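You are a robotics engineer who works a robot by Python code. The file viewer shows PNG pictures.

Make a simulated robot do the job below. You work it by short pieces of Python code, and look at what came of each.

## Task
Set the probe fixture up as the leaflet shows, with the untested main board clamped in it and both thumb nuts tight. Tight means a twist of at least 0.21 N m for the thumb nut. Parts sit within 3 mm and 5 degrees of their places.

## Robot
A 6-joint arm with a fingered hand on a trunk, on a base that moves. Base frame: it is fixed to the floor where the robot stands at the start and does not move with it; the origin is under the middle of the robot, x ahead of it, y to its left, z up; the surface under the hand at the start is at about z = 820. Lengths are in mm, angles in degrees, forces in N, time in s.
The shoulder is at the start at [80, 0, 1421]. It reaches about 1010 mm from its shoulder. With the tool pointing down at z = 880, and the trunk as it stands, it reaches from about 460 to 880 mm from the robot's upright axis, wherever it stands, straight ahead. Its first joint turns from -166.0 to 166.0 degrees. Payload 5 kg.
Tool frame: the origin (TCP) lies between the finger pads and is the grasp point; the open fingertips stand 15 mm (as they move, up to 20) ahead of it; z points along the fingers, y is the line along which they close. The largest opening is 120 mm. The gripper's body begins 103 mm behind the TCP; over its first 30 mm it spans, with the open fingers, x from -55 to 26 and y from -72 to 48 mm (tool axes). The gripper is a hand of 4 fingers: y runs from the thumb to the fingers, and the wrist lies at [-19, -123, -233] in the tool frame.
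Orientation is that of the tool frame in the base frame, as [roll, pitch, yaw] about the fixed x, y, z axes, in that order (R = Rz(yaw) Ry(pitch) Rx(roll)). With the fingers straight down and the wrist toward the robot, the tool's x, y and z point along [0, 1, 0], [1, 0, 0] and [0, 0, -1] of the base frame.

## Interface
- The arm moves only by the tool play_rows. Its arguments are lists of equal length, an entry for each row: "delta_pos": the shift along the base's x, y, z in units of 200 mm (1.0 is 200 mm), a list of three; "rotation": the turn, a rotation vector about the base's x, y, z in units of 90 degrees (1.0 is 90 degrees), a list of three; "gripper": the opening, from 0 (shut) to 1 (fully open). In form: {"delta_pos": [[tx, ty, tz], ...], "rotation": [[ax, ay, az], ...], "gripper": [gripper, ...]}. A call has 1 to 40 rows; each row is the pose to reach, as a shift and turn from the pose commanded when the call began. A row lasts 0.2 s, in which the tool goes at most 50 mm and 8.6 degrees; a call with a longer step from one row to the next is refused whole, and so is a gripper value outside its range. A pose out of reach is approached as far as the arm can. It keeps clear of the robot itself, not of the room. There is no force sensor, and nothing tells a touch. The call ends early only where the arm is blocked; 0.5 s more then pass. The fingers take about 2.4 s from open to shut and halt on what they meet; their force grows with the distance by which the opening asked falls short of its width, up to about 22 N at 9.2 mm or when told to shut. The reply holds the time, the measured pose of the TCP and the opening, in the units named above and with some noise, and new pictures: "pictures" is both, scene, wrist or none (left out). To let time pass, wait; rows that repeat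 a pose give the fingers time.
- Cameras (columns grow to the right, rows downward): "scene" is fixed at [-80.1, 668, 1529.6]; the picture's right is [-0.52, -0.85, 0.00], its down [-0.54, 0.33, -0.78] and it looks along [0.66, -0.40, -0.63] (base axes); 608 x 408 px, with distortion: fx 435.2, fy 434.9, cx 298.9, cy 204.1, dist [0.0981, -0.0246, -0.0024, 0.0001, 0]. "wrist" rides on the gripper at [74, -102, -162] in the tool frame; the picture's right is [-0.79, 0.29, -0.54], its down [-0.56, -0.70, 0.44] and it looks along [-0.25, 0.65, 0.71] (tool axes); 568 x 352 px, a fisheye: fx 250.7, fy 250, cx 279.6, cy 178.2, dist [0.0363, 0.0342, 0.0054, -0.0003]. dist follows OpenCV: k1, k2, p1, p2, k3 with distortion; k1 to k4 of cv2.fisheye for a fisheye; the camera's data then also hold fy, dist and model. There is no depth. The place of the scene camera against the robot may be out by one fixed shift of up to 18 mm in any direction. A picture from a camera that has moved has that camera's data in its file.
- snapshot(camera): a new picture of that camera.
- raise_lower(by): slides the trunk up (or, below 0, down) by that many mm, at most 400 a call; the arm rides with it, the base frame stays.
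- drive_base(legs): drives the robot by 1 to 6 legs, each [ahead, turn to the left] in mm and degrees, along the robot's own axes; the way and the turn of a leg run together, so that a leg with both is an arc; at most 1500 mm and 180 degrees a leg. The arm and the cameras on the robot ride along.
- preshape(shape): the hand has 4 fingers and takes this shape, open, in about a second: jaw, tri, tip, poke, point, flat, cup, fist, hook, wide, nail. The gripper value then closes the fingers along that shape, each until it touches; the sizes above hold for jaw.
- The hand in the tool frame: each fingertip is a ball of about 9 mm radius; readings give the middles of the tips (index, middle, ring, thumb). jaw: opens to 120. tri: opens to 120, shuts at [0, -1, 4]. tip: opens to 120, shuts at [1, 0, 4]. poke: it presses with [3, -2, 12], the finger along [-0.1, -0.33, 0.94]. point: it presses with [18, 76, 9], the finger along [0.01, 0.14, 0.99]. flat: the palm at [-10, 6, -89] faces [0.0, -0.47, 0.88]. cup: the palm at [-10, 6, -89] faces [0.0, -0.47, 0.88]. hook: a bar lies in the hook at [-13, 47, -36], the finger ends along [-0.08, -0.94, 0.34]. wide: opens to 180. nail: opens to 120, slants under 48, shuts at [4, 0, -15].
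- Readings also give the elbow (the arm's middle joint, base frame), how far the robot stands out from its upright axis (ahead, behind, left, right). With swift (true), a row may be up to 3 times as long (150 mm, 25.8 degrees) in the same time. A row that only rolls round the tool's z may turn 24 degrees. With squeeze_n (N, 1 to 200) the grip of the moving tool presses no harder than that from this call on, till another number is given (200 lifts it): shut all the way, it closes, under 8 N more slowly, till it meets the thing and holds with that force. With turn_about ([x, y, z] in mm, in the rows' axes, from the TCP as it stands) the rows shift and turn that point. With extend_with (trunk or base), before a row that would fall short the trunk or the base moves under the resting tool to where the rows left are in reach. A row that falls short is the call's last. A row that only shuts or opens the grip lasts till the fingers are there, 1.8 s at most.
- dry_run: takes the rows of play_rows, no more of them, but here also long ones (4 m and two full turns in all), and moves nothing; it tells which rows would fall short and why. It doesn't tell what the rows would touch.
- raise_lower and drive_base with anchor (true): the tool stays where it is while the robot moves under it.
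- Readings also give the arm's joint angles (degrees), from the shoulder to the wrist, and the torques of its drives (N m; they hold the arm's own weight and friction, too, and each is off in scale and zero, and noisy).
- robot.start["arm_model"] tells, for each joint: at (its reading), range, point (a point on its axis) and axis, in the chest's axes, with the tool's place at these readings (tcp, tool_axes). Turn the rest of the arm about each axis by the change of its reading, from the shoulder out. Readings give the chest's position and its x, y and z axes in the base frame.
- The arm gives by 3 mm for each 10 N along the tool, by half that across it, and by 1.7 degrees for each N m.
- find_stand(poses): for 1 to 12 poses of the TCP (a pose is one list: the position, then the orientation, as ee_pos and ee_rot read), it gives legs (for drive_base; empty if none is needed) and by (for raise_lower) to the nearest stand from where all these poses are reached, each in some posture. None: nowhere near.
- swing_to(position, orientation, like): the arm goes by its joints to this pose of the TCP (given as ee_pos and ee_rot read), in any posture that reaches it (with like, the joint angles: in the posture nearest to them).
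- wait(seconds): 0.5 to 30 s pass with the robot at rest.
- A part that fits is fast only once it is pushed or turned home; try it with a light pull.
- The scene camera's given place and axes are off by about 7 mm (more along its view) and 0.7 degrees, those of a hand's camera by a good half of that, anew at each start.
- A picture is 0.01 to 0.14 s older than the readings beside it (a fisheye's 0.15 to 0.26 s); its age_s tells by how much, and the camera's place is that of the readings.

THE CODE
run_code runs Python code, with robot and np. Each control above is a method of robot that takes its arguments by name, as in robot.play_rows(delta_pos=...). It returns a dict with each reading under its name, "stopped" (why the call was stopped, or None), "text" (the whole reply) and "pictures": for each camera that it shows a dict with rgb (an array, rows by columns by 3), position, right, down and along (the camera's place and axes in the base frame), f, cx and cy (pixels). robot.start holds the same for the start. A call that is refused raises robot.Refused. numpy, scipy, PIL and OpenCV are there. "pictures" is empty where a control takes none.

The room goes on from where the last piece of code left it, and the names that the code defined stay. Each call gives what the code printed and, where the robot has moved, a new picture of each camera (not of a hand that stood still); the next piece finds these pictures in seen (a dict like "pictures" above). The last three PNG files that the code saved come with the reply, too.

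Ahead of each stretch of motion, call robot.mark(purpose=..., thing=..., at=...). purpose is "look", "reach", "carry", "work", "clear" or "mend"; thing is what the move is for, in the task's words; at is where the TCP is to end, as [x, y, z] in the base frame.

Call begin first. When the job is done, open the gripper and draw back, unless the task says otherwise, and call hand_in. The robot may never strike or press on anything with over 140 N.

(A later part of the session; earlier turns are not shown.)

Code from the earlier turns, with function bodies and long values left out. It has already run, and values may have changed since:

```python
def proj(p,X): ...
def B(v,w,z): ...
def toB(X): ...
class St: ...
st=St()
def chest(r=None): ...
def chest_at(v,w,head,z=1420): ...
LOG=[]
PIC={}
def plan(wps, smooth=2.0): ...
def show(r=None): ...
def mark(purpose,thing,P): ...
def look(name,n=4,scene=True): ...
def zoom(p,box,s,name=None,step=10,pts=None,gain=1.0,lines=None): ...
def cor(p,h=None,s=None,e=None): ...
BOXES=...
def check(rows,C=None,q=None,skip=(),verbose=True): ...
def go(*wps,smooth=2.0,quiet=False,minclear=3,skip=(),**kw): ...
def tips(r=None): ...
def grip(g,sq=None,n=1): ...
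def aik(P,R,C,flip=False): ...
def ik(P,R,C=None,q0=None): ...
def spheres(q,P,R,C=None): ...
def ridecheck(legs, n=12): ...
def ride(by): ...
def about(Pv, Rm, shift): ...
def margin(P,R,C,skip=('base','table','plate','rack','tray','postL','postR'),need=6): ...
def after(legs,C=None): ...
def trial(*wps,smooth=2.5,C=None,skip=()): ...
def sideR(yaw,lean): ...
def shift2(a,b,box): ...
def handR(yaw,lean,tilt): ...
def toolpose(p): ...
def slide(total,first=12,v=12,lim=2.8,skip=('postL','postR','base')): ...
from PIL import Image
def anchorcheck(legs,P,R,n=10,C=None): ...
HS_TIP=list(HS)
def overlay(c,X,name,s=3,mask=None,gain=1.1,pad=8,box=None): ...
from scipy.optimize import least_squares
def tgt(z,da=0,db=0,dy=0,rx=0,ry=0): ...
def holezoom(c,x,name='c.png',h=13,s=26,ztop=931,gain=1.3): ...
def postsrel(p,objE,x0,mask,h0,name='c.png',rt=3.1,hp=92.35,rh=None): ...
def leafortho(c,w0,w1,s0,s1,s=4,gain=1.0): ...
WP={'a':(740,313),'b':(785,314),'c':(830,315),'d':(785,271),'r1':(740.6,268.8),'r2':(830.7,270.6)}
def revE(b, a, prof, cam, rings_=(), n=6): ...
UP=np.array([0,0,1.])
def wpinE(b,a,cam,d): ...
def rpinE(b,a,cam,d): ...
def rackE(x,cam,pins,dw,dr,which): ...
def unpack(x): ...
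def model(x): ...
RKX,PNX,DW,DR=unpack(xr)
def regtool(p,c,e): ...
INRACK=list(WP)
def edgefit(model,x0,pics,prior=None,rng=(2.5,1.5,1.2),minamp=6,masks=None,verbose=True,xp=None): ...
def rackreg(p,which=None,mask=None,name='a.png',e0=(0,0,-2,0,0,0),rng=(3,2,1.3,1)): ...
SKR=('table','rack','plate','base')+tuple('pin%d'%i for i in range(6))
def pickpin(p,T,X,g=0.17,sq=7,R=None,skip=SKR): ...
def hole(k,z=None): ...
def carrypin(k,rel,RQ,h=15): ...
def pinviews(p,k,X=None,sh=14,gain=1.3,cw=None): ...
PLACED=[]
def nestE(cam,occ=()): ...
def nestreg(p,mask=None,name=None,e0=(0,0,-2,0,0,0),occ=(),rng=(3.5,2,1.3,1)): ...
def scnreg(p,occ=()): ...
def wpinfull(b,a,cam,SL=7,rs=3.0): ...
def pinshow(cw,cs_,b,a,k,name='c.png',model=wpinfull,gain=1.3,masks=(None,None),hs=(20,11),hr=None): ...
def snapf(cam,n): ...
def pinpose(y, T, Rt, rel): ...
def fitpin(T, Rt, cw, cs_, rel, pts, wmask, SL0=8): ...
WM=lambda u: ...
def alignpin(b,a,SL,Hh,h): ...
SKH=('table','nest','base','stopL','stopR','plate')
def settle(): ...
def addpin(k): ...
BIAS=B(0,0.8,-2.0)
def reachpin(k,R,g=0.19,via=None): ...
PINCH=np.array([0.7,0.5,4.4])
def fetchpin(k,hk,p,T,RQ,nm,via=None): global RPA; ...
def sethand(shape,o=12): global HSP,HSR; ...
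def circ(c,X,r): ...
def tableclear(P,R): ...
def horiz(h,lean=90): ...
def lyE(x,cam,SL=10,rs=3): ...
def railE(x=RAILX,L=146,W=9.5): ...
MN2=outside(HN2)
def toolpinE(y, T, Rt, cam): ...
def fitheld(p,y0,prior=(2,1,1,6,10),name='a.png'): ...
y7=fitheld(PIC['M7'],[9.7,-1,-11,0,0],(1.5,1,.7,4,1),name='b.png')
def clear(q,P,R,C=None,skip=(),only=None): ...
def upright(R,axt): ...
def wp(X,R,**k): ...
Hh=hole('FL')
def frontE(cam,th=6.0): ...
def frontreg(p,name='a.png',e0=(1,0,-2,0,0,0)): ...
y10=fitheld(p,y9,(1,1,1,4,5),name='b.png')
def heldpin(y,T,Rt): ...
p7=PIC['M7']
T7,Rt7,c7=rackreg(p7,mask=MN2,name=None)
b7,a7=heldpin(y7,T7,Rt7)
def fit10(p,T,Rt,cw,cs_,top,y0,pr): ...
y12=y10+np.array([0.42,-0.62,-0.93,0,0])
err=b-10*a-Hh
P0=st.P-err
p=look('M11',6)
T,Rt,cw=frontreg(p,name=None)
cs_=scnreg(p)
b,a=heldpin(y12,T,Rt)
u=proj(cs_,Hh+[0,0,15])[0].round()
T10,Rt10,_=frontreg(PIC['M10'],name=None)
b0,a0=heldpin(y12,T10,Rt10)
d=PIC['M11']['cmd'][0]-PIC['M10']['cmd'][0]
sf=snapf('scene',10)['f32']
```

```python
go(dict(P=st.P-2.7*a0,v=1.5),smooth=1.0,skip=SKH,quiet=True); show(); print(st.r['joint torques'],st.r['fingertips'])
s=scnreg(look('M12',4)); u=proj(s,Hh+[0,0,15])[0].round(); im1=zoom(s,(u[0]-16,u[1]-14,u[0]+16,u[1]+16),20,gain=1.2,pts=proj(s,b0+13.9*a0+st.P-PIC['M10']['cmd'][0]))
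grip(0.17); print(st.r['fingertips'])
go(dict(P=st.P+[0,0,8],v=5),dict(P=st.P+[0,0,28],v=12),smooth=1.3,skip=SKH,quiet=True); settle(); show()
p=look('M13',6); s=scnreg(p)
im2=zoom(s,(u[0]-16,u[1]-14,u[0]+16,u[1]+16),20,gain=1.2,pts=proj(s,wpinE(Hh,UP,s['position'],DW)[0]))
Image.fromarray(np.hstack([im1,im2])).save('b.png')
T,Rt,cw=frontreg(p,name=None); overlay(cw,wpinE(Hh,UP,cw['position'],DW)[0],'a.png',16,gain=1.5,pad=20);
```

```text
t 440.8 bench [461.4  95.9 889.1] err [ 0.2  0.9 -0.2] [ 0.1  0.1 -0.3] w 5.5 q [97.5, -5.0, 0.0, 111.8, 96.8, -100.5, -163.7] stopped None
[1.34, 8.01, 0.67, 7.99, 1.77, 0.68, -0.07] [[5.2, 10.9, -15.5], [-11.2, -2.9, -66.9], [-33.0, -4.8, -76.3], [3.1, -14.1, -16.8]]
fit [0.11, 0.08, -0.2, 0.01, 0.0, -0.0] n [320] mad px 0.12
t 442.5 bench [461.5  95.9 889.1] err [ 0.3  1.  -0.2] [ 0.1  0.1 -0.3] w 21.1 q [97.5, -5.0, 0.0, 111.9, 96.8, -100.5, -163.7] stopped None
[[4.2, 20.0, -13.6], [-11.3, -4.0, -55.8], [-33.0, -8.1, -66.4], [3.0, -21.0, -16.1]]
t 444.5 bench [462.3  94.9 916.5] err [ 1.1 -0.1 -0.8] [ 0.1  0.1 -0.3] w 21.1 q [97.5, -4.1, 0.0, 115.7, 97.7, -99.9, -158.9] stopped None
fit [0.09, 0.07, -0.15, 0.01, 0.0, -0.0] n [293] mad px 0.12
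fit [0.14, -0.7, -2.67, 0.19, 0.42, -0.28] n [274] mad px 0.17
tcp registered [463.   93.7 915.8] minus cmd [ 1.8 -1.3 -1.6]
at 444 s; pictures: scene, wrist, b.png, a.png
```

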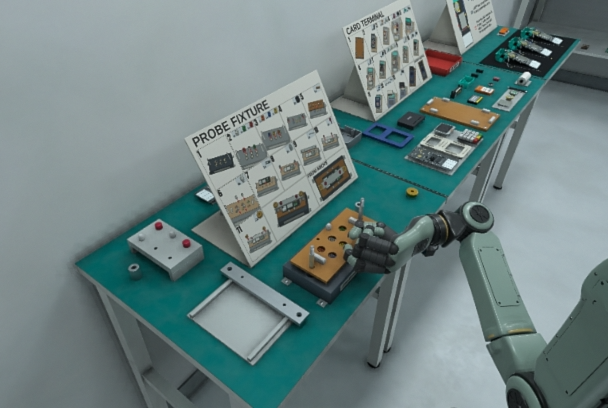

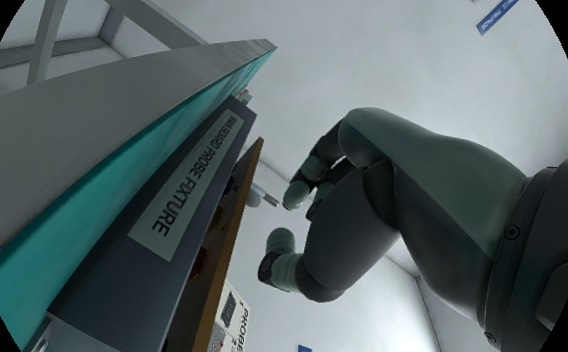

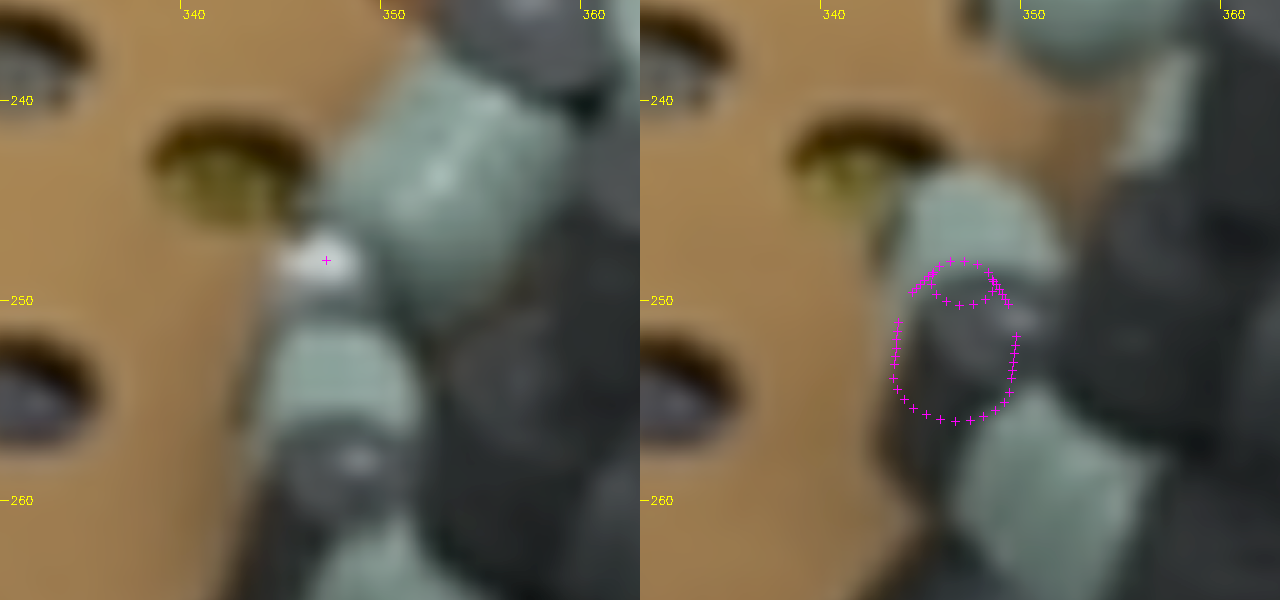

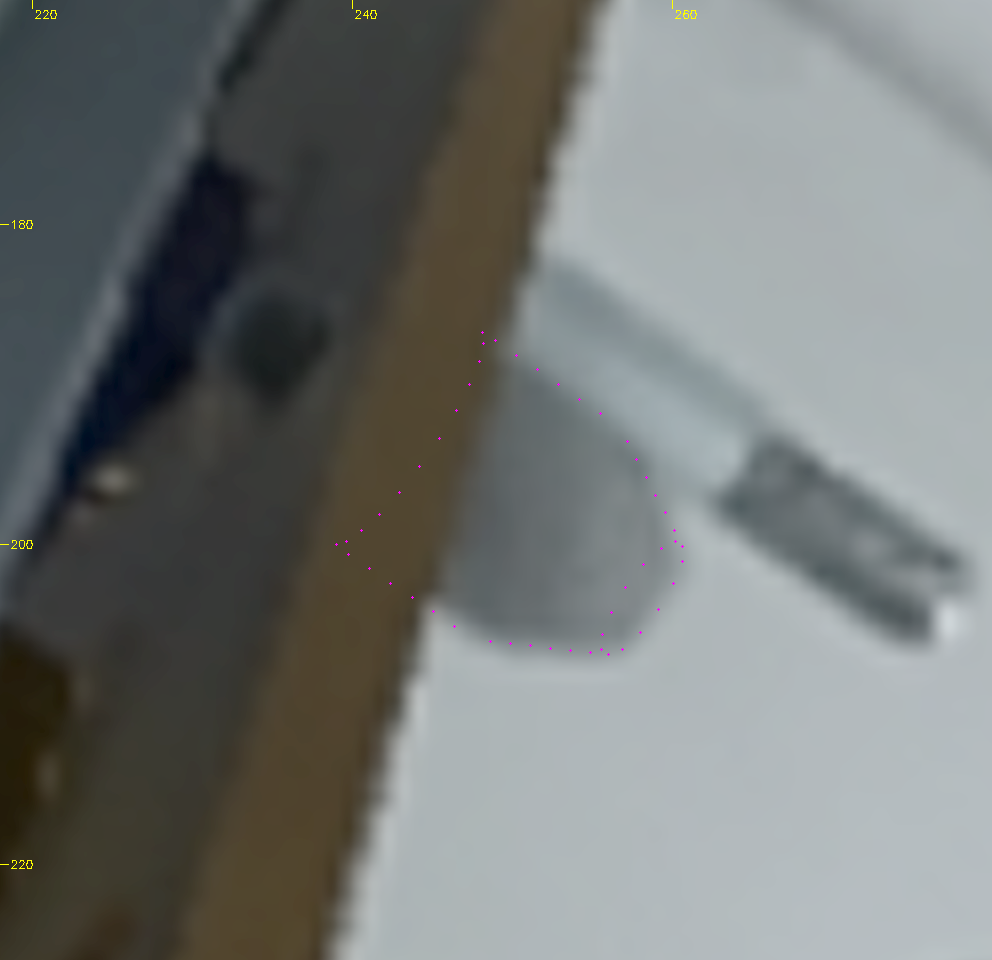

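```python
import inspect
PLACED.append('FL') if 'FL' not in PLACED else None
print(PLACED, INRACK)
```

```text
['BR', 'FL'] ['c', 'd', 'r1', 'r2']
at 444 s; pictures: none, as the robot has not moved
```

```python
from PIL import Image
p=look('Z0')
Image.fromarray(p['rgb']).resize((1136,704),Image.LANCZOS).save('w.png')
Image.fromarray(p['scene']['rgb']).resize((1216,816),Image.LANCZOS).save('s.png')
print(st.r['text'])
```

```text
time_s: 444.5
ee_pos: [402.0, 247.3, 916.5]
ee_rot: [12.8, 86.3, 53.5]
gripper_width: 21.1
shape: nail
fingertips: [[4.2, 20.0, -13.6], [-11.3, -4.0, -55.8], [-33.5, -8.0, -64.7], [3.0, -21.0, -16.1]]
joint angles: [97.5, -4.1, 0.0, 115.7, 97.7, -99.9, -158.9]
joint torques: [1.31, 8.37, 0.74, 7.39, 1.76, 0.89, -0.06]
elbow: [4.3, 137.3, 829.1]
trunk travel left (down, up): [-519.0, 321.0]
robot x, y, heading: [-27.5, 65.1, 73.4]
stands out: [318.0, 296.0, 338.0, 401.0]
chest position: [-27.0, 63.1, 1240.5]
chest axes: [[0.286, 0.9582, 0.0], [-0.9582, 0.286, 0.0001], [0.0001, 0.0, 1.0]]
at 444 s; pictures: w.png, s.png
```

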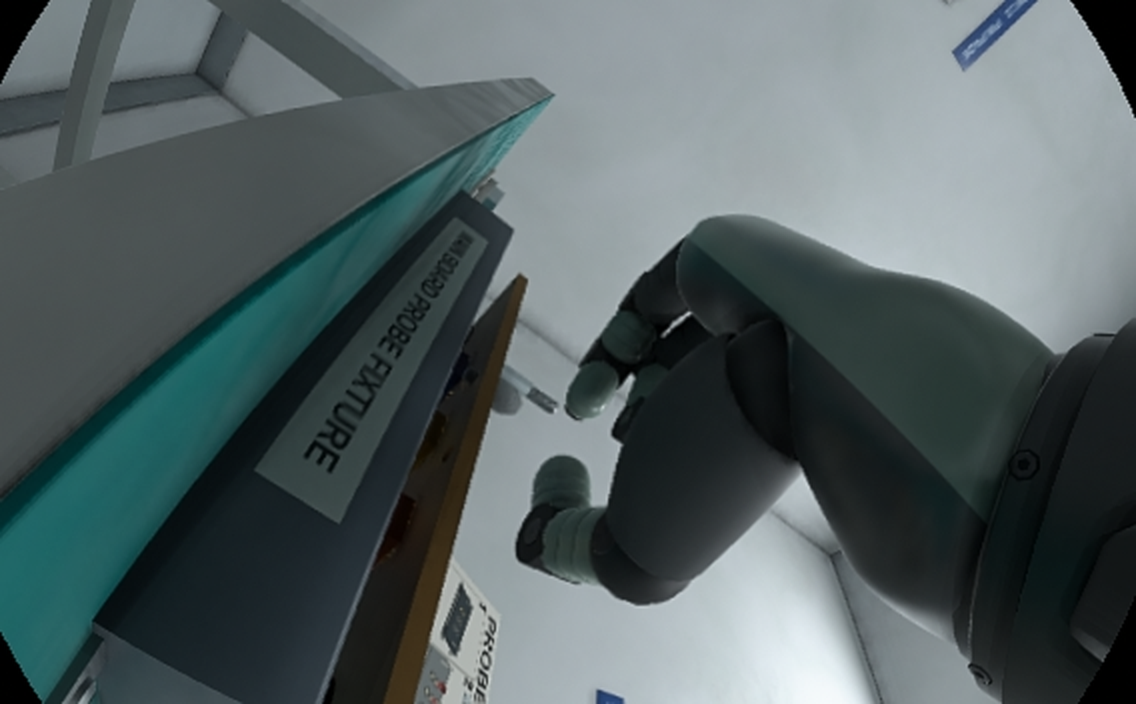

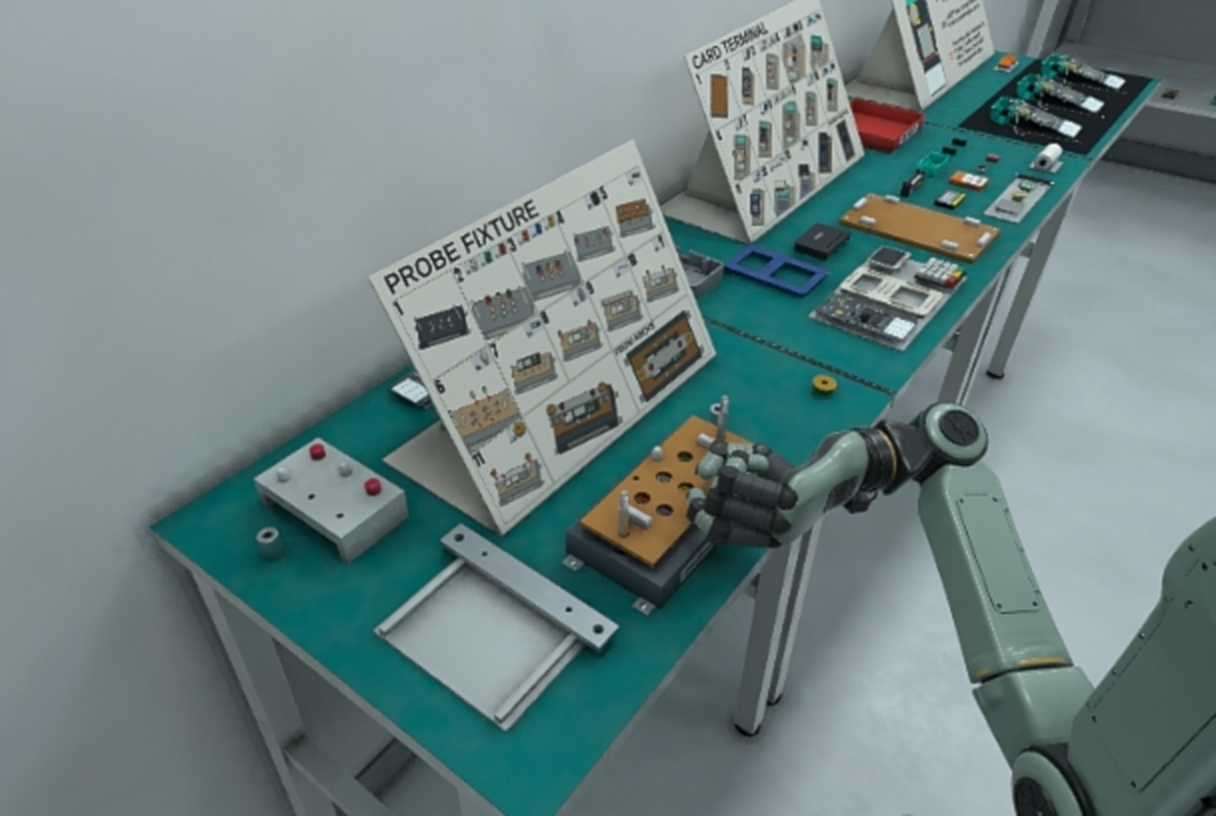

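```python
addpin('FL')
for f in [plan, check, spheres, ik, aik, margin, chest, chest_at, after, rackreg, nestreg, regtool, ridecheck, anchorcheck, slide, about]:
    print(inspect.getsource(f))
print(HS_TIP); print(PINCH,BIAS,SKR,SKH)
```

```text
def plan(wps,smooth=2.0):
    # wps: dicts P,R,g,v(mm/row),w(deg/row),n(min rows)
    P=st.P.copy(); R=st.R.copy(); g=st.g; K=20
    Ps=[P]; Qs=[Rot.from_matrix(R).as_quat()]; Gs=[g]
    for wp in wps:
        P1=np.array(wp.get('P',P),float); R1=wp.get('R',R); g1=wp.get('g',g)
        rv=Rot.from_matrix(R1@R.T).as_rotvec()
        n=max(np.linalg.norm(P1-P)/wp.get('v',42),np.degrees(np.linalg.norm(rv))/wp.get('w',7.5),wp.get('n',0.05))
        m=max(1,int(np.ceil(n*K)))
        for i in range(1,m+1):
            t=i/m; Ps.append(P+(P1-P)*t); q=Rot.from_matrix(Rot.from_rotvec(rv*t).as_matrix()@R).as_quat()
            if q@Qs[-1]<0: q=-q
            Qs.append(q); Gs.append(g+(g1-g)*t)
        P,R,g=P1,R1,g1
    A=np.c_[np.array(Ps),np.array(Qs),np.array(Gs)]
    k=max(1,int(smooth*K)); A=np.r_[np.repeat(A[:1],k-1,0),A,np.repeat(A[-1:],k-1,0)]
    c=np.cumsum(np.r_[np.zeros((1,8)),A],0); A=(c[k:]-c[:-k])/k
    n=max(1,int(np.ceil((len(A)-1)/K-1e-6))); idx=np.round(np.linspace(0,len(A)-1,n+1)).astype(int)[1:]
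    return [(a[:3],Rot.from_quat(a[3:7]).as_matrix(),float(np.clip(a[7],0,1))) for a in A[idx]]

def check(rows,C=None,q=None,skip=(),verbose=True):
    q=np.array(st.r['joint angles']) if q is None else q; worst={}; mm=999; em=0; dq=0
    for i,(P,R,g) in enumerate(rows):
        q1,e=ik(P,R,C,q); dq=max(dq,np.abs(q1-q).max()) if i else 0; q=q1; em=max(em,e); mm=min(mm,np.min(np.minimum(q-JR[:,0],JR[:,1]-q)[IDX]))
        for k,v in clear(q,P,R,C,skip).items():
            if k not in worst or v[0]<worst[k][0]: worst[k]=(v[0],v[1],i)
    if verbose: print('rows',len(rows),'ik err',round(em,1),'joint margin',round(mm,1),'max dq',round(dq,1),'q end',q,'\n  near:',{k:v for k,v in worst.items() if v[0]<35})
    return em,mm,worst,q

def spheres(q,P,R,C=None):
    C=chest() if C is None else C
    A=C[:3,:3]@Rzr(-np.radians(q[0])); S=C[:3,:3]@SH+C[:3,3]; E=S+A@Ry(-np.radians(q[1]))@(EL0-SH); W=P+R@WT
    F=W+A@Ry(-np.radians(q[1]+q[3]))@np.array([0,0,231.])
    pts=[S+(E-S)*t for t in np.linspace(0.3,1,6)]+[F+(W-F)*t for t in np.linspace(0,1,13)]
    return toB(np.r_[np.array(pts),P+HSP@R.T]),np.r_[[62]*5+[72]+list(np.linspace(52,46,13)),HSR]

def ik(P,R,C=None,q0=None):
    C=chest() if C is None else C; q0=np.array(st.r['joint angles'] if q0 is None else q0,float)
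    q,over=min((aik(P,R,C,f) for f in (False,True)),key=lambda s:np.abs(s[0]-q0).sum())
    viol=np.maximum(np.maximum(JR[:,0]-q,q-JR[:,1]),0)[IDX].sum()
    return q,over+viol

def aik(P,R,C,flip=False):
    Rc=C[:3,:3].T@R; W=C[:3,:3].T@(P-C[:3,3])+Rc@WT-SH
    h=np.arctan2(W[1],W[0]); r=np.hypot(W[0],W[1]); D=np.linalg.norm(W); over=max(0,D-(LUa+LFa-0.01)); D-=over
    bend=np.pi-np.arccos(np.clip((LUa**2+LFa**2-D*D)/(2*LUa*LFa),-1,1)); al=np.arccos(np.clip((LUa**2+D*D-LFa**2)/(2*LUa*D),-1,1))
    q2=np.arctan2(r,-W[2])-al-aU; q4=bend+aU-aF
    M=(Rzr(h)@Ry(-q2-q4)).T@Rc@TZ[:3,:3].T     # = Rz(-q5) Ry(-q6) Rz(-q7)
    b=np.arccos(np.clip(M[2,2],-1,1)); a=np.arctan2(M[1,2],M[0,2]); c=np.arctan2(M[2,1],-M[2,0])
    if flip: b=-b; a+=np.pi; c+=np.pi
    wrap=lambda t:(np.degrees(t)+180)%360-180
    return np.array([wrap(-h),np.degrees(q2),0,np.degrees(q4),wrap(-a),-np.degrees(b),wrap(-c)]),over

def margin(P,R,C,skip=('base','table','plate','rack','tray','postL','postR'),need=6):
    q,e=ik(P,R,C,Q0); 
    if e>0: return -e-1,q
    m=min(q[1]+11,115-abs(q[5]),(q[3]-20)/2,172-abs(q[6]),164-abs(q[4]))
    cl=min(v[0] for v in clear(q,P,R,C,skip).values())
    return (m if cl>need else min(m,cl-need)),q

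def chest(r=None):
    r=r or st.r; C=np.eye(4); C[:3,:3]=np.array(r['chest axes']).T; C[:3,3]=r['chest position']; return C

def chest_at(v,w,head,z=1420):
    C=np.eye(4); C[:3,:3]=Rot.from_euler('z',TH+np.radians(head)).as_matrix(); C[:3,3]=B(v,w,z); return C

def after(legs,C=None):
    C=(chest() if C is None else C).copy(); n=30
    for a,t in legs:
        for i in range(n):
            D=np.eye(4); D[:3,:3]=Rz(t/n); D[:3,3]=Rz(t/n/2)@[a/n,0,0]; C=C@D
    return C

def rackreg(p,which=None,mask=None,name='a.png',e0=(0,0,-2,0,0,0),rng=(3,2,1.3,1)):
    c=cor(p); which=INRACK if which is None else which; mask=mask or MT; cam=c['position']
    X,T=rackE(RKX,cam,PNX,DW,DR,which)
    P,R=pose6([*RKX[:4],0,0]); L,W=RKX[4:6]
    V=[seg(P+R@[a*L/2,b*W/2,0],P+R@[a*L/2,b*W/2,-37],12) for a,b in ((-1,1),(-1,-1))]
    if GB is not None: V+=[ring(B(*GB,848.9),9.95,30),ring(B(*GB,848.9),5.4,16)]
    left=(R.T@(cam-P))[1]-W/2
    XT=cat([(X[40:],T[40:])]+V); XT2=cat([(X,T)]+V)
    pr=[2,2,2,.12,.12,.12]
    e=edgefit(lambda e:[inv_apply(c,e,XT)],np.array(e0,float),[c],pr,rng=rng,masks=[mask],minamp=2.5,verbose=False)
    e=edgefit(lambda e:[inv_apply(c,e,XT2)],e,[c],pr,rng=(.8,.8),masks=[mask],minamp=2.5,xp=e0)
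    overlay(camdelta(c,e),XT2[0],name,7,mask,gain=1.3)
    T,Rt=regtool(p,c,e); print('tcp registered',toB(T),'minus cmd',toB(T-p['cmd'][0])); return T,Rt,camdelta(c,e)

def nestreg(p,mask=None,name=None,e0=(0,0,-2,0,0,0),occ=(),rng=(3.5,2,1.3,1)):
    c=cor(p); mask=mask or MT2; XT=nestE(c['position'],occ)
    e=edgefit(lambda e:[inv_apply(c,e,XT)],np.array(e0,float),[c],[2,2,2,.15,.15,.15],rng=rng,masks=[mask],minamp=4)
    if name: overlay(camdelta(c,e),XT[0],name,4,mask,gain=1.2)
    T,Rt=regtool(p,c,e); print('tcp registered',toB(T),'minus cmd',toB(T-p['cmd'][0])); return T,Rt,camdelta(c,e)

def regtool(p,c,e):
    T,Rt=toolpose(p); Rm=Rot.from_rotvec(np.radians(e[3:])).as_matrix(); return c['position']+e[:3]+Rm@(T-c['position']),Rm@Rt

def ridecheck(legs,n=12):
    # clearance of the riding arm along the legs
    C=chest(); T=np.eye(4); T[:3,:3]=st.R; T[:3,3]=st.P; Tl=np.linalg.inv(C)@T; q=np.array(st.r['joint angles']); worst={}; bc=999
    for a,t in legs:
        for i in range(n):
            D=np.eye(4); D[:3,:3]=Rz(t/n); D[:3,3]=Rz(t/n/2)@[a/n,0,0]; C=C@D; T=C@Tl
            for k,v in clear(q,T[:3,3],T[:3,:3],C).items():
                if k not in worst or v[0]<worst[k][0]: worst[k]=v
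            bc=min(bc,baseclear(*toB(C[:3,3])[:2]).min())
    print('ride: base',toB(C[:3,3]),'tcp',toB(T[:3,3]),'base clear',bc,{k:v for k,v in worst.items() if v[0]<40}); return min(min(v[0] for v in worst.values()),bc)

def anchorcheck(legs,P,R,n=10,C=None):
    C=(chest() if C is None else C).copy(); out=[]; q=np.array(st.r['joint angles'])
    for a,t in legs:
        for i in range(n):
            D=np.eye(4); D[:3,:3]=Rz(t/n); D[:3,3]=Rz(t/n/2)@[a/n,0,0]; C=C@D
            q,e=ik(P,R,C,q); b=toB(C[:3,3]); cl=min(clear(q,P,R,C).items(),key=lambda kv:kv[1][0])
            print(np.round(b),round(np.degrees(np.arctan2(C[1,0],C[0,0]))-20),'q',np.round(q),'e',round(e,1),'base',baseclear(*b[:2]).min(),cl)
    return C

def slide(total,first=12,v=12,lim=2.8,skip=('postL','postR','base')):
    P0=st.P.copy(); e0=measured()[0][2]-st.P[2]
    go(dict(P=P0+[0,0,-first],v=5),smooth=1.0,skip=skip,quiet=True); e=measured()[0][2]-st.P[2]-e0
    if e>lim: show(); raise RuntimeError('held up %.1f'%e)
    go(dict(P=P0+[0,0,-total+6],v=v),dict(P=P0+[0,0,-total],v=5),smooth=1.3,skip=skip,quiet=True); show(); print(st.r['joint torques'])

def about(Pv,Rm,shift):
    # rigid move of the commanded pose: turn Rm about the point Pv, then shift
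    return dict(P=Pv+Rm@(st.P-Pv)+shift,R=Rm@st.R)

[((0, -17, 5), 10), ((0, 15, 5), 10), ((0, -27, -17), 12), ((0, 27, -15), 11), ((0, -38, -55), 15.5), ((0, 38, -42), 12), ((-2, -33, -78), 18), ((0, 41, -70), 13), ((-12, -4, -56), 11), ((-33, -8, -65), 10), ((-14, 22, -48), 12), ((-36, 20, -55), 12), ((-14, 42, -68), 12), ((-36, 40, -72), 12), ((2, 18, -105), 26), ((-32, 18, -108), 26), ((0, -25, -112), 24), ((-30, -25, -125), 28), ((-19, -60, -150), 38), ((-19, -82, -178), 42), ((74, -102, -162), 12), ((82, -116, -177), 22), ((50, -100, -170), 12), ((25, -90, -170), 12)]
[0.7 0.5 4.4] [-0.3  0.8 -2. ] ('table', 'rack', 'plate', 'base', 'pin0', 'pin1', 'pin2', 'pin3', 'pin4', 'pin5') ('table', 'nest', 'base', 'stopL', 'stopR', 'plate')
at 444 s; pictures: none, as the robot has not moved
```

```python
for r in LOG[-40:]:
    if r.get('shape')=='nail':
        f=np.array(r['fingertips']); print(r['time_s'],r['gripper_width'],f[0],f[3],toB(np.array(r['ee_pos'])),r['ee_rot'])
c=cor(PIC['Z0'])
Image.fromarray(zoom(c,(250,170,330,270),9,gain=1.6)).save('a.png')
```

```text
402.1 19.8 [  3.7  18.8 -15.2] [  2.5 -19.5 -15.8] [646.5 288.  862.7] [-180.0, 0.3, 64.2]
406.4 52.1 [  1.9  35.3 -11.1] [  2.3 -37.5 -12.8] [658.  303.5 857.3] [-179.9, 0.1, 157.2]
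408.7 93.4 [ 0.5 55.8  5.5] [ -0.4 -56.6   3.5] [675.7 320.9 857.7] [-179.9, 0.1, 157.2]
412.0 101.1 [-0.3 59.7  4.6] [ -0.4 -60.7   3.1] [682.4 323.2 867.6] [160.1, 0.1, 154.9]
415.1 103.7 [-0.3 59.7  4.6] [  0.8 -62.2   5.1] [683.  324.5 865.7] [160.5, 0.0, 154.8]
418.1 99.9 [-0.3 59.7  4.6] [ -0.6 -60.5   3.5] [697.7 338.9 877.8] [159.9, 0.1, 154.9]
421.9 19.0 [  4.1  18.4 -15.2] [  3.1 -19.1 -17.6] [659.3 297.  832.6] [179.9, 0.1, 60.4]
423.6 18.9 [  4.1  18.4 -15.2] [  3.1 -19.1 -17.6] [657.9 299.9 817.2] [178.8, 0.2, 61.9]
424.7 8.7 [  4.6  11.4 -15.2] [  3.2 -15.4 -18.1] [659.1 298.9 814.5] [178.7, 0.3, 61.9]
425.8 7.0 [  4.6  11.4 -15.2] [  3.2 -15.4 -18.1] [657.7 298.6 828.8] [178.7, 0.2, 61.9]
427.6 5.6 [  5.2  10.9 -15.5] [  3.1 -14.1 -16.8] [651.5 295.6 851.1] [178.7, 0.2, 61.9]
437.3 5.5 [  5.2  10.9 -15.5] [  3.1 -14.1 -16.8] [460.2  93.9 906.5] [12.8, 86.3, 53.5]
439.5 5.5 [  5.2  10.9 -15.5] [  3.1 -14.1 -16.8] [460.   95.2 892. ] [14.3, 86.3, 55.1]
440.8 5.5 [  5.2  10.9 -15.5] [  3.1 -14.1 -16.8] [461.4  95.9 889.1] [12.8, 86.3, 53.5]
442.5 21.1 [  4.2  20.  -13.6] [  3.  -21.  -16.1] [461.5  95.9 889.1] [12.8, 86.3, 53.5]
444.0 21.1 [  4.2  20.  -13.6] [  3.  -21.  -16.1] [462.4  95.  916.5] [12.8, 86.3, 53.5]
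at 444 s; pictures: a.png
```

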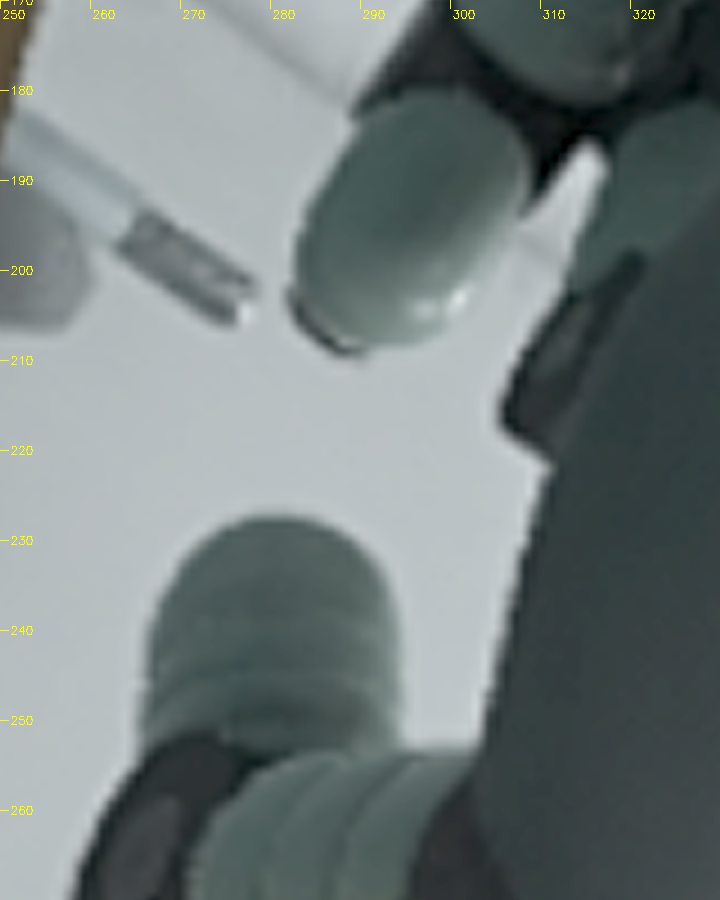

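```python
sethand('nail',20)
NP=np.array([3.9,0.0,-16.3])   # middle of the nail tips in the tool frame
C2=chest().copy(); C2[2,3]+=130
Q0=np.array(st.r['joint angles'])
for k in ('c','d'):
    for yaw in (-45,-35,-25,-10,0,10,20):
        R=handR(yaw,0,-2); G=B(*WP[k],RKX[2]+10.3)-R@NP
        q,e=ik(G,R,C2,np.array([0,30,0,60,0,-80,0])); 
        cl=clear(q,G,R,C2,skip=('table','rack','pin2' if k=='c' else 'pin3'))
        print(k,yaw,np.round(q),round(e,1),{a:b for a,b in cl.items() if b[0]<25})
for k in ('BL','FR'):
    for yaw in (0,15,25,35,45):
        R=handR(yaw,0,-2); G=hole(k)+[0,0,10.3]-R@NP
        q,e=ik(G,R,C2,np.array([0,30,0,60,0,-80,0])); 
        cl=clear(q,G,R,C2,skip=('table','nest','base'))
        print(k,yaw,np.round(q),round(e,1),{a:b for a,b in cl.items() if b[0]<25})
```

```text
c -45 [ 32.  63.   0.  13. -40. -63.  81.] 29.7 {'greyB': (19.5, 21), 'pin5': (12.0, 22)}
c -35 [ 34.  62.   0.  13. -38. -56.  71.] 13.3 {'greyB': (22.1, 21), 'pin5': (18.1, 22)}
c -25 [ 35.  61.   0.  14. -34. -50.  60.] 0.0 {'pin5': (20.0, 29)}
c -10 [ 38.  52.   0.  34. -21. -51.  34.] 0.0 {'pin5': (23.1, 29)}
c 0 [ 40.  50.   0.  36. -11. -49.  18.] 0.0 {}
c 10 [ 42.  51.   0.  36.  -1. -47.   2.] 0.0 {'pin3': (21.8, 21)}
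c 20 [ 44.  53.   0.  31.   9. -46. -14.] 0.0 {'leaf': (12.9, 18), 'pin3': (15.3, 21)}
d -45 [ 35.  48.   0.  41. -36. -73.  70.] 0.0 {'pin4': (12.3, 21), 'pin5': (15.3, 22)}
d -35 [ 36.  44.   0.  49. -32. -70.  57.] 0.0 {'pin4': (5.8, 21), 'pin5': (9.2, 22)}
d -25 [ 38.  41.   0.  55. -27. -66.  45.] 0.0 {'leaf': (24.5, 36), 'pin4': (-0.9, 21), 'pin5': (3.3, 22)}
d -10 [ 41.  38.   0.  59. -16. -62.  26.] 0.0 {'leaf': (12.1, 37), 'pin4': (-9.4, 21), 'pin5': (-3.5, 22)}
d 0 [ 43.  38.   0.  60.  -8. -60.  12.] 0.0 {'leaf': (0.5, 37), 'pin4': (-9.5, 21), 'pin5': (-4.0, 22)}
d 10 [ 45.  38.   0.  59.   1. -59.  -2.] 0.0 {'leaf': (-10.3, 37), 'pin4': (-9.5, 21), 'pin5': (-3.9, 22)}
d 20 [ 47.  40.   0.  57.  10. -59. -16.] 0.0 {'leaf': (-20.7, 38), 'pin2': (19.9, 22), 'pin4': (-4.5, 21), 'pin5': (-1.9, 22)}
BL 0 [ 64.   1.   0. 119.   7. -81.  -9.] 0.0 {'wpBR': (23.3, 29), 'wpFL': (17.3, 21)}
BL 15 [ 69.   3.   0. 116.  19. -84. -26.] 0.0 {'wpBR': (23.2, 19), 'wpFL': (19.2, 21)}
BL 25 [ 71.   5.   0. 113.  25. -88. -37.] 0.0 {'wpBR': (19.9, 19), 'wpFL': (23.1, 21)}
BL 35 [ 73.   8.   0. 110.  31. -92. -46.] 0.0 {'wpBR': (16.7, 19)}
BL 45 [ 74.  11.   0. 106.  35. -97. -55.] 0.0 {'wpBR': (11.8, 21)}
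FR 0 [ 74.  -8.   0. 127.  13. -83. -18.] 0.0 {'postR': (16.3, 32), 'wpBR': (21.6, 24)}
FR 15 [ 79.  -4.   0. 124.  24. -88. -35.] 0.0 {'postR': (22.7, 30), 'wpBR': (22.5, 24), 'wpFL': (23.1, 20)}
FR 25 [ 81.  -2.   0. 121.  30. -93. -44.] 0.0 {'wpFL': (19.7, 20)}
FR 35 [ 83.   1.   0. 118.  35. -98. -53.] 0.0 {'wpFL': (16.4, 20)}
FR 45 [  83.    4.    0.  114.   39. -103.  -61.] 0.0 {'wpFL': (13.3, 20)}
at 444 s; pictures: none, as the robot has not moved
```

```python
RC=handR(3,0,-2); Gc=B(*WP['c'],RKX[2]+10.3)-RC@NP-B(0.3,0.6,-1.4)
Psave=st.P.copy(); st.P=st.P+[0,0,130]
w=[dict(P=B(530,150,1045),R=sideR(88,55),w=7.5),dict(P=B(640,270,1005),R=sideR(40,22),w=7.5),dict(P=Gc+B(-30,0,62),R=RC,v=38),dict(P=Gc+[0,0,24],v=18)]
try: rows=trial(*w,C=C2,skip=('table',))
finally: st.P=Psave
print(toB(Gc))
```

```text
rows 25 ik err 0 joint margin 12.3 max dq 10.6 q end [ 40.3  49.2   0.   42.8  -7.8 -53.7  12.5] 
  near: {'rack': (22.6, 19, 24), 'pin2': (12.7, 19, 24), 'pin3': (33.9, 21, 24), 'pin5': (34.6, 19, 24)}
  q2 min -5.3 q6 min -99.1 q4 min 42.8
[830.6 311.2 854.2]
at 444 s; pictures: none, as the robot has not moved
```

```python
mark('reach','white locating pin',Gc)
ride(130)
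w[-1]['g']=0.17
go(*w,smooth=2.5,skip=('table',)); settle(); tips()
p=look('PC1',6); T,Rt,cw=rackreg(p,mask=MN2)
print('nail mid',toB(T+Rt@NP),'pin',WP['c'])
Image.fromarray(p['rgb']).resize((1136,704),Image.LANCZOS).save('w.png')
```

```text
t 446.6 bench [ 462.1   95.  1046.8] err [ 0.8  0.  -0.5] [ 0.1  0.1 -0.3] w 21.1 q [97.5, -4.1, 0.0, 115.7, 97.6, -99.9, -158.9] stopped None
chest z 1369.7
rows 25 ik err 0 joint margin 12.1 max dq 10.6 q end [ 40.4  48.8   0.   43.7  -7.7 -54.2  12.3] 
  near: {'rack': (22.6, 19, 24), 'pin2': (12.7, 19, 24), 'pin3': (33.9, 21, 24), 'pin5': (34.6, 19, 24)}
t 452.0 bench [831.8 311.1 879.1] err [ 1.2 -0.1  0.9] [-0.1  0.1  0.1] w 21.1 q [40.4, 49.4, 0.0, 42.6, -7.8, -53.7, 12.4] stopped None
tips [  4.2  20.  -13.6] [  3.  -21.  -16.1] mid [  3.6  -0.5 -14.9] gap 23.1 width 21.1
fit [0.06, 2.1, -1.06, -0.11, 0.09, -0.08] n [156] mad px 0.08
tcp registered [832.2 311.8 876.1] minus cmd [ 1.6  0.6 -2.1]
nail mid [831.5 315.7 892.4] pin (np.float64(830.1069591849811), np.float64(315.69565310021363))
at 453 s; pictures: scene, wrist, a.png, w.png
```

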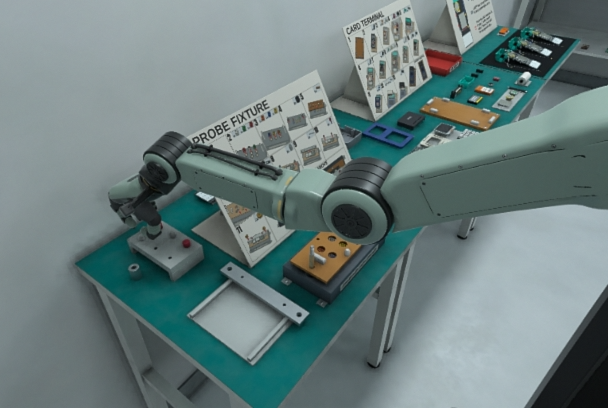

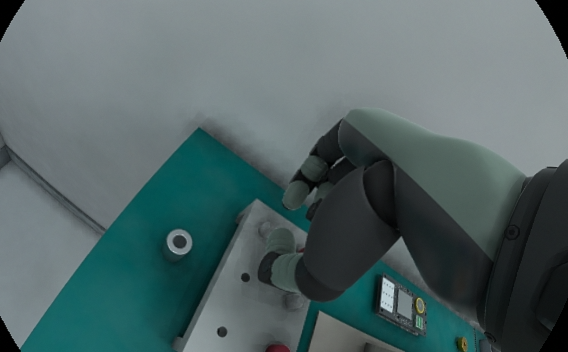

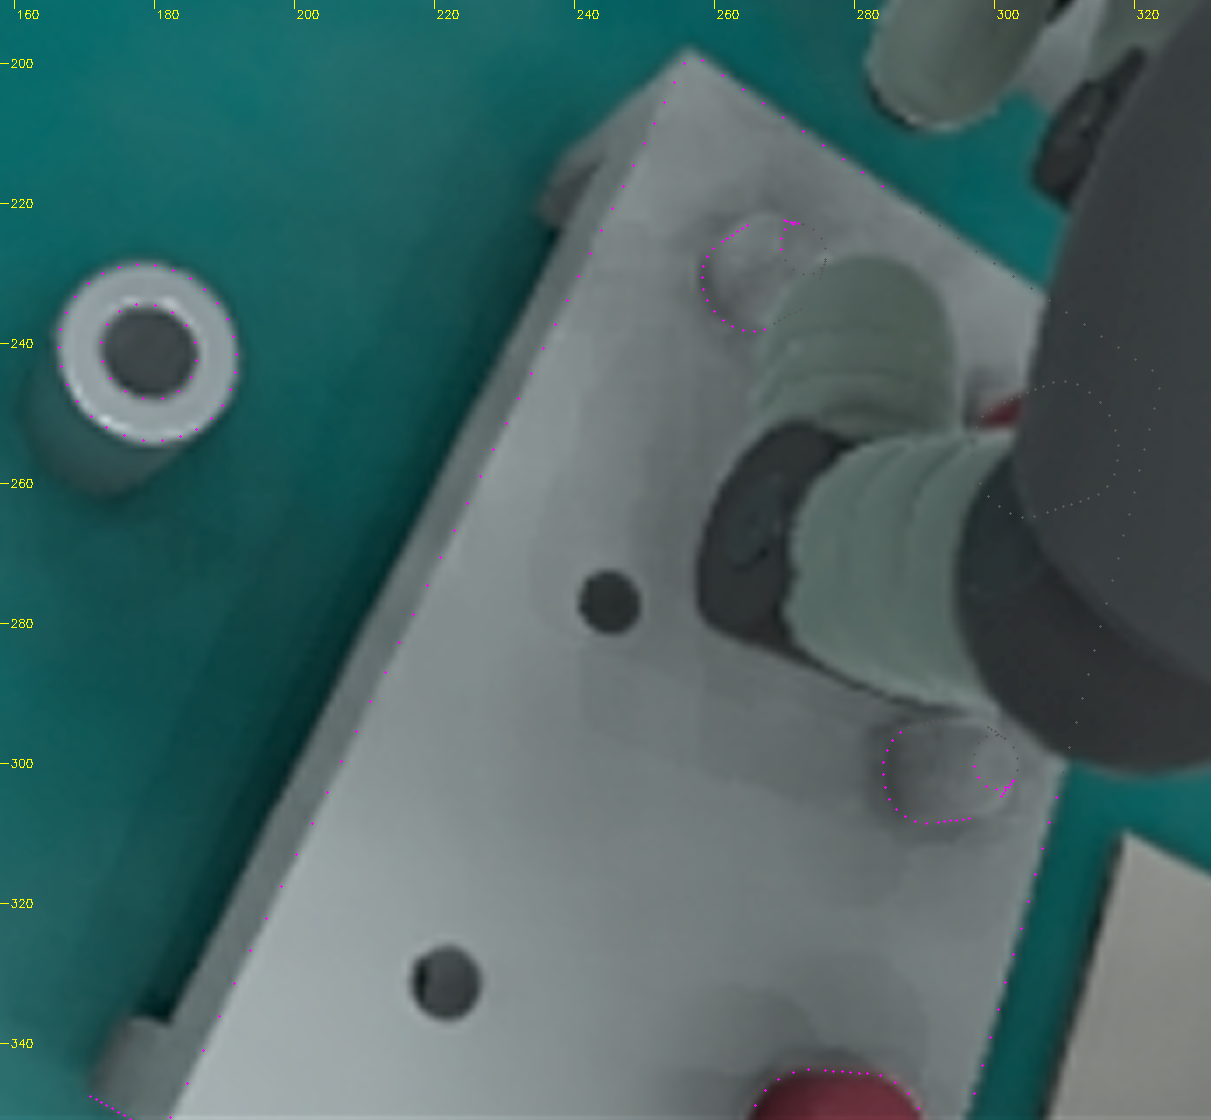

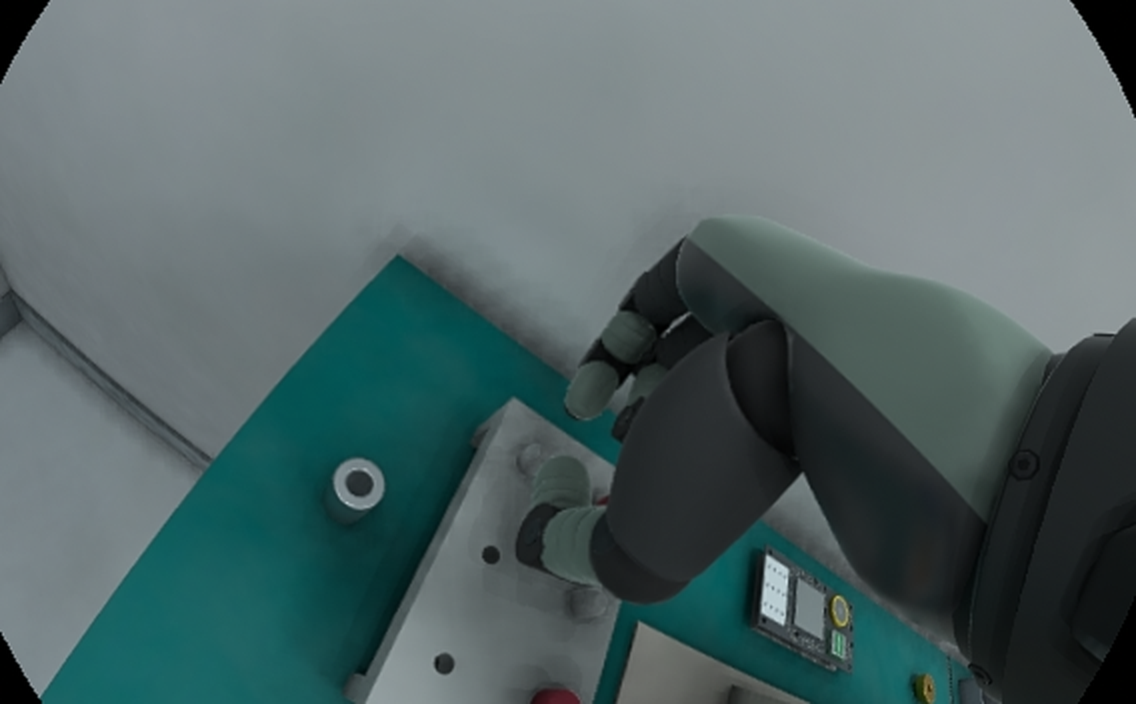

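```python
NP=np.array([3.9,-1.2,-16.3])
G=B(*WP['c'],RKX[2]+10.0)-RC@NP-(T-p['cmd'][0])
print(st.r['joint torques'])
go(dict(P=G+[0,0,9],v=12),dict(P=G,v=5),smooth=1.3,skip=SKR,quiet=True); show(); print(st.r['joint torques']); tips()
grip(0.0,5); tips(); print(st.r['joint torques'])
p=look('PC2',6,scene=False); T2,Rt2,cw2=rackreg(p,mask=MN2,name=None)
rel=Rt2.T@(B(*WP['c'],RKX[2])-T2); print('head base in tool',rel)
Image.fromarray(zoom(cw2,(250,185,320,255),11,gain=1.5,pts=proj(cw2,wpinE(B(*WP['c'],RKX[2]),UP,cw2['position'],DW)[0]))).save('a.png')
Image.fromarray(zoom(cw2,(250,185,320,255),11,gain=1.5)).save('b.png')
```

```text
[1.28, 31.84, 0.4, 9.93, -0.32, 1.42, -0.11]
t 453.9 bench [830.5 312.7 853.9] err [ 0.1  1.4 -0.8] [-0.1  0.1  0.1] w 21.1 q [40.3, 50.2, 0.0, 36.9, -8.4, -48.9, 13.3] stopped None
[1.63, 32.46, 0.48, 9.7, -0.31, 1.47, -0.08]
tips [  4.2  20.  -13.6] [  3.  -21.  -16.1] mid [  3.6  -0.5 -14.9] gap 23.1 width 21.1
t 455.4 bench [830.5 312.7 853.9] err [ 0.1  1.4 -0.8] [-0.1  0.1  0.1] w 6.8 q [40.3, 50.2, 0.0, 37.0, -8.4, -48.9, 13.3] stopped None
tips [  5.7  10.8 -15.2] [  2.9 -15.9 -17.1] mid [  4.3  -2.5 -16.1] gap 8.9 width 6.8
[1.42, 32.01, 0.66, 9.84, -0.33, 1.35, -0.12]
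fit [-0.18, 2.47, -3.06, -0.04, 0.05, 0.01] n [129] mad px 0.13
tcp registered [832.2 312.3 852.6] minus cmd [ 1.8  1.  -2.1]
head base in tool [ 3.5 -1.8 -6.3]
at 455 s; pictures: scene, wrist, a.png, b.png
```

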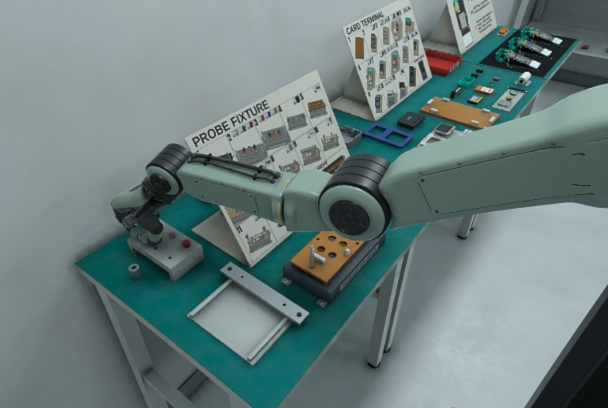

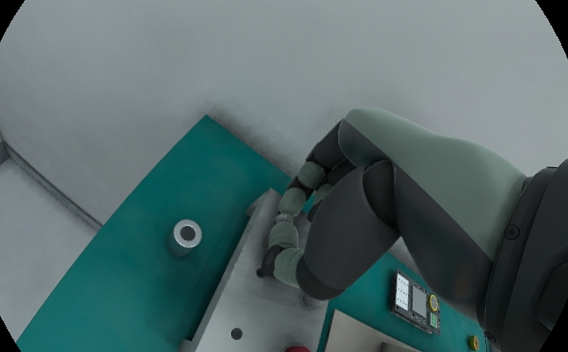

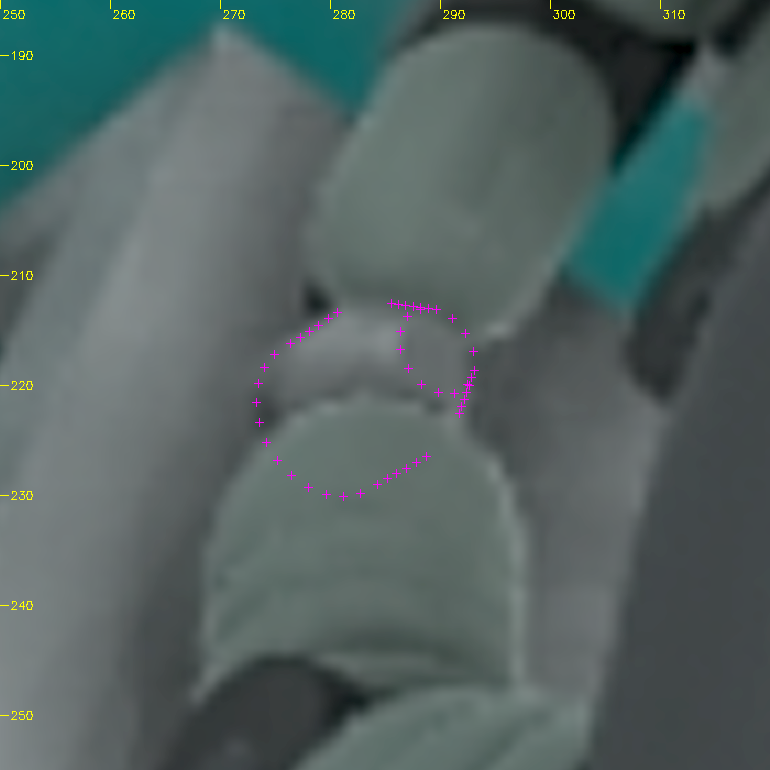

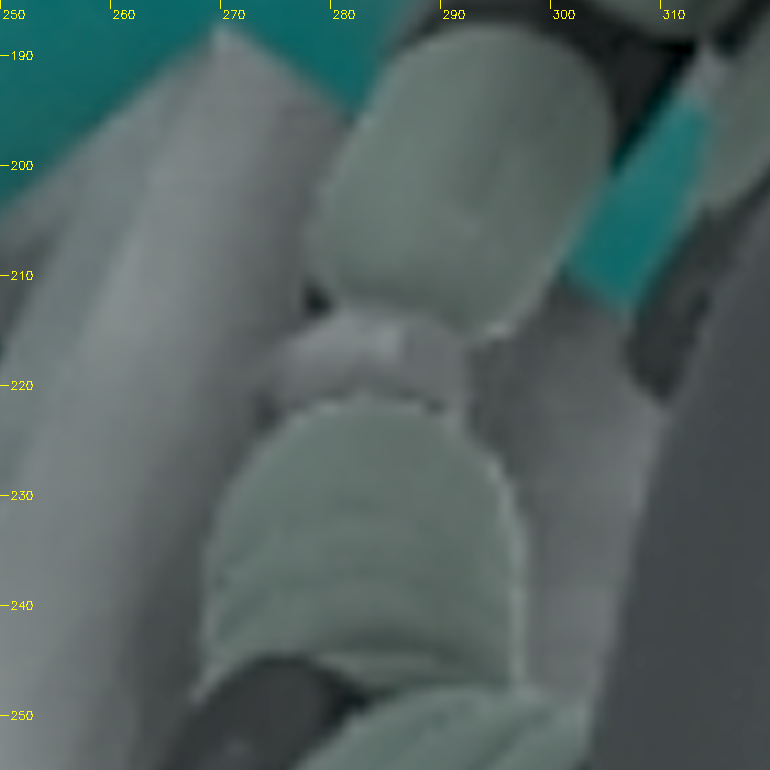

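```python
RQN=handR(27,0,-2)
GP=hole('BL')+[0,0,16.5]-RQN@rel-B(1.0,0.0,-1.8)
mark('carry','white locating pin',GP-[0,0,16.5])
INRACK.remove('c'); BOXES.pop('pin2',None); sethand('nail',9)
P0=st.P.copy()
go(dict(P=P0+[0,0,14],v=7),dict(P=P0+[0,0,26],v=10),smooth=1.3,skip=SKR,quiet=True); show(); tips(); settle()
p=look('PC3',6,scene=False); c=cor(p); T3,Rt3=toolpose(p)
RPA=Rt2.T@UP
Image.fromarray(np.hstack([zoom(c,(250,185,320,255),10,gain=1.5,pts=proj(c,wpinfull(T3+Rt3@rel,Rt3@RPA,c['position'],10)[0])),zoom(c,(250,185,320,255),10,gain=1.5)])).save('a.png')
```

```text
t 456.9 bench [830.5 310.7 880.3] err [ 0.1 -0.7 -0.4] [-0.1  0.1  0.1] w 5.3 q [40.4, 49.2, 0.0, 43.4, -7.7, -54.3, 12.2] stopped None
tips [  5.9  10.1 -14.1] [  3.3 -15.6 -16. ] mid [  4.6  -2.8 -15.1] gap 7.9 width 5.3
at 457 s; pictures: scene, wrist, a.png
```

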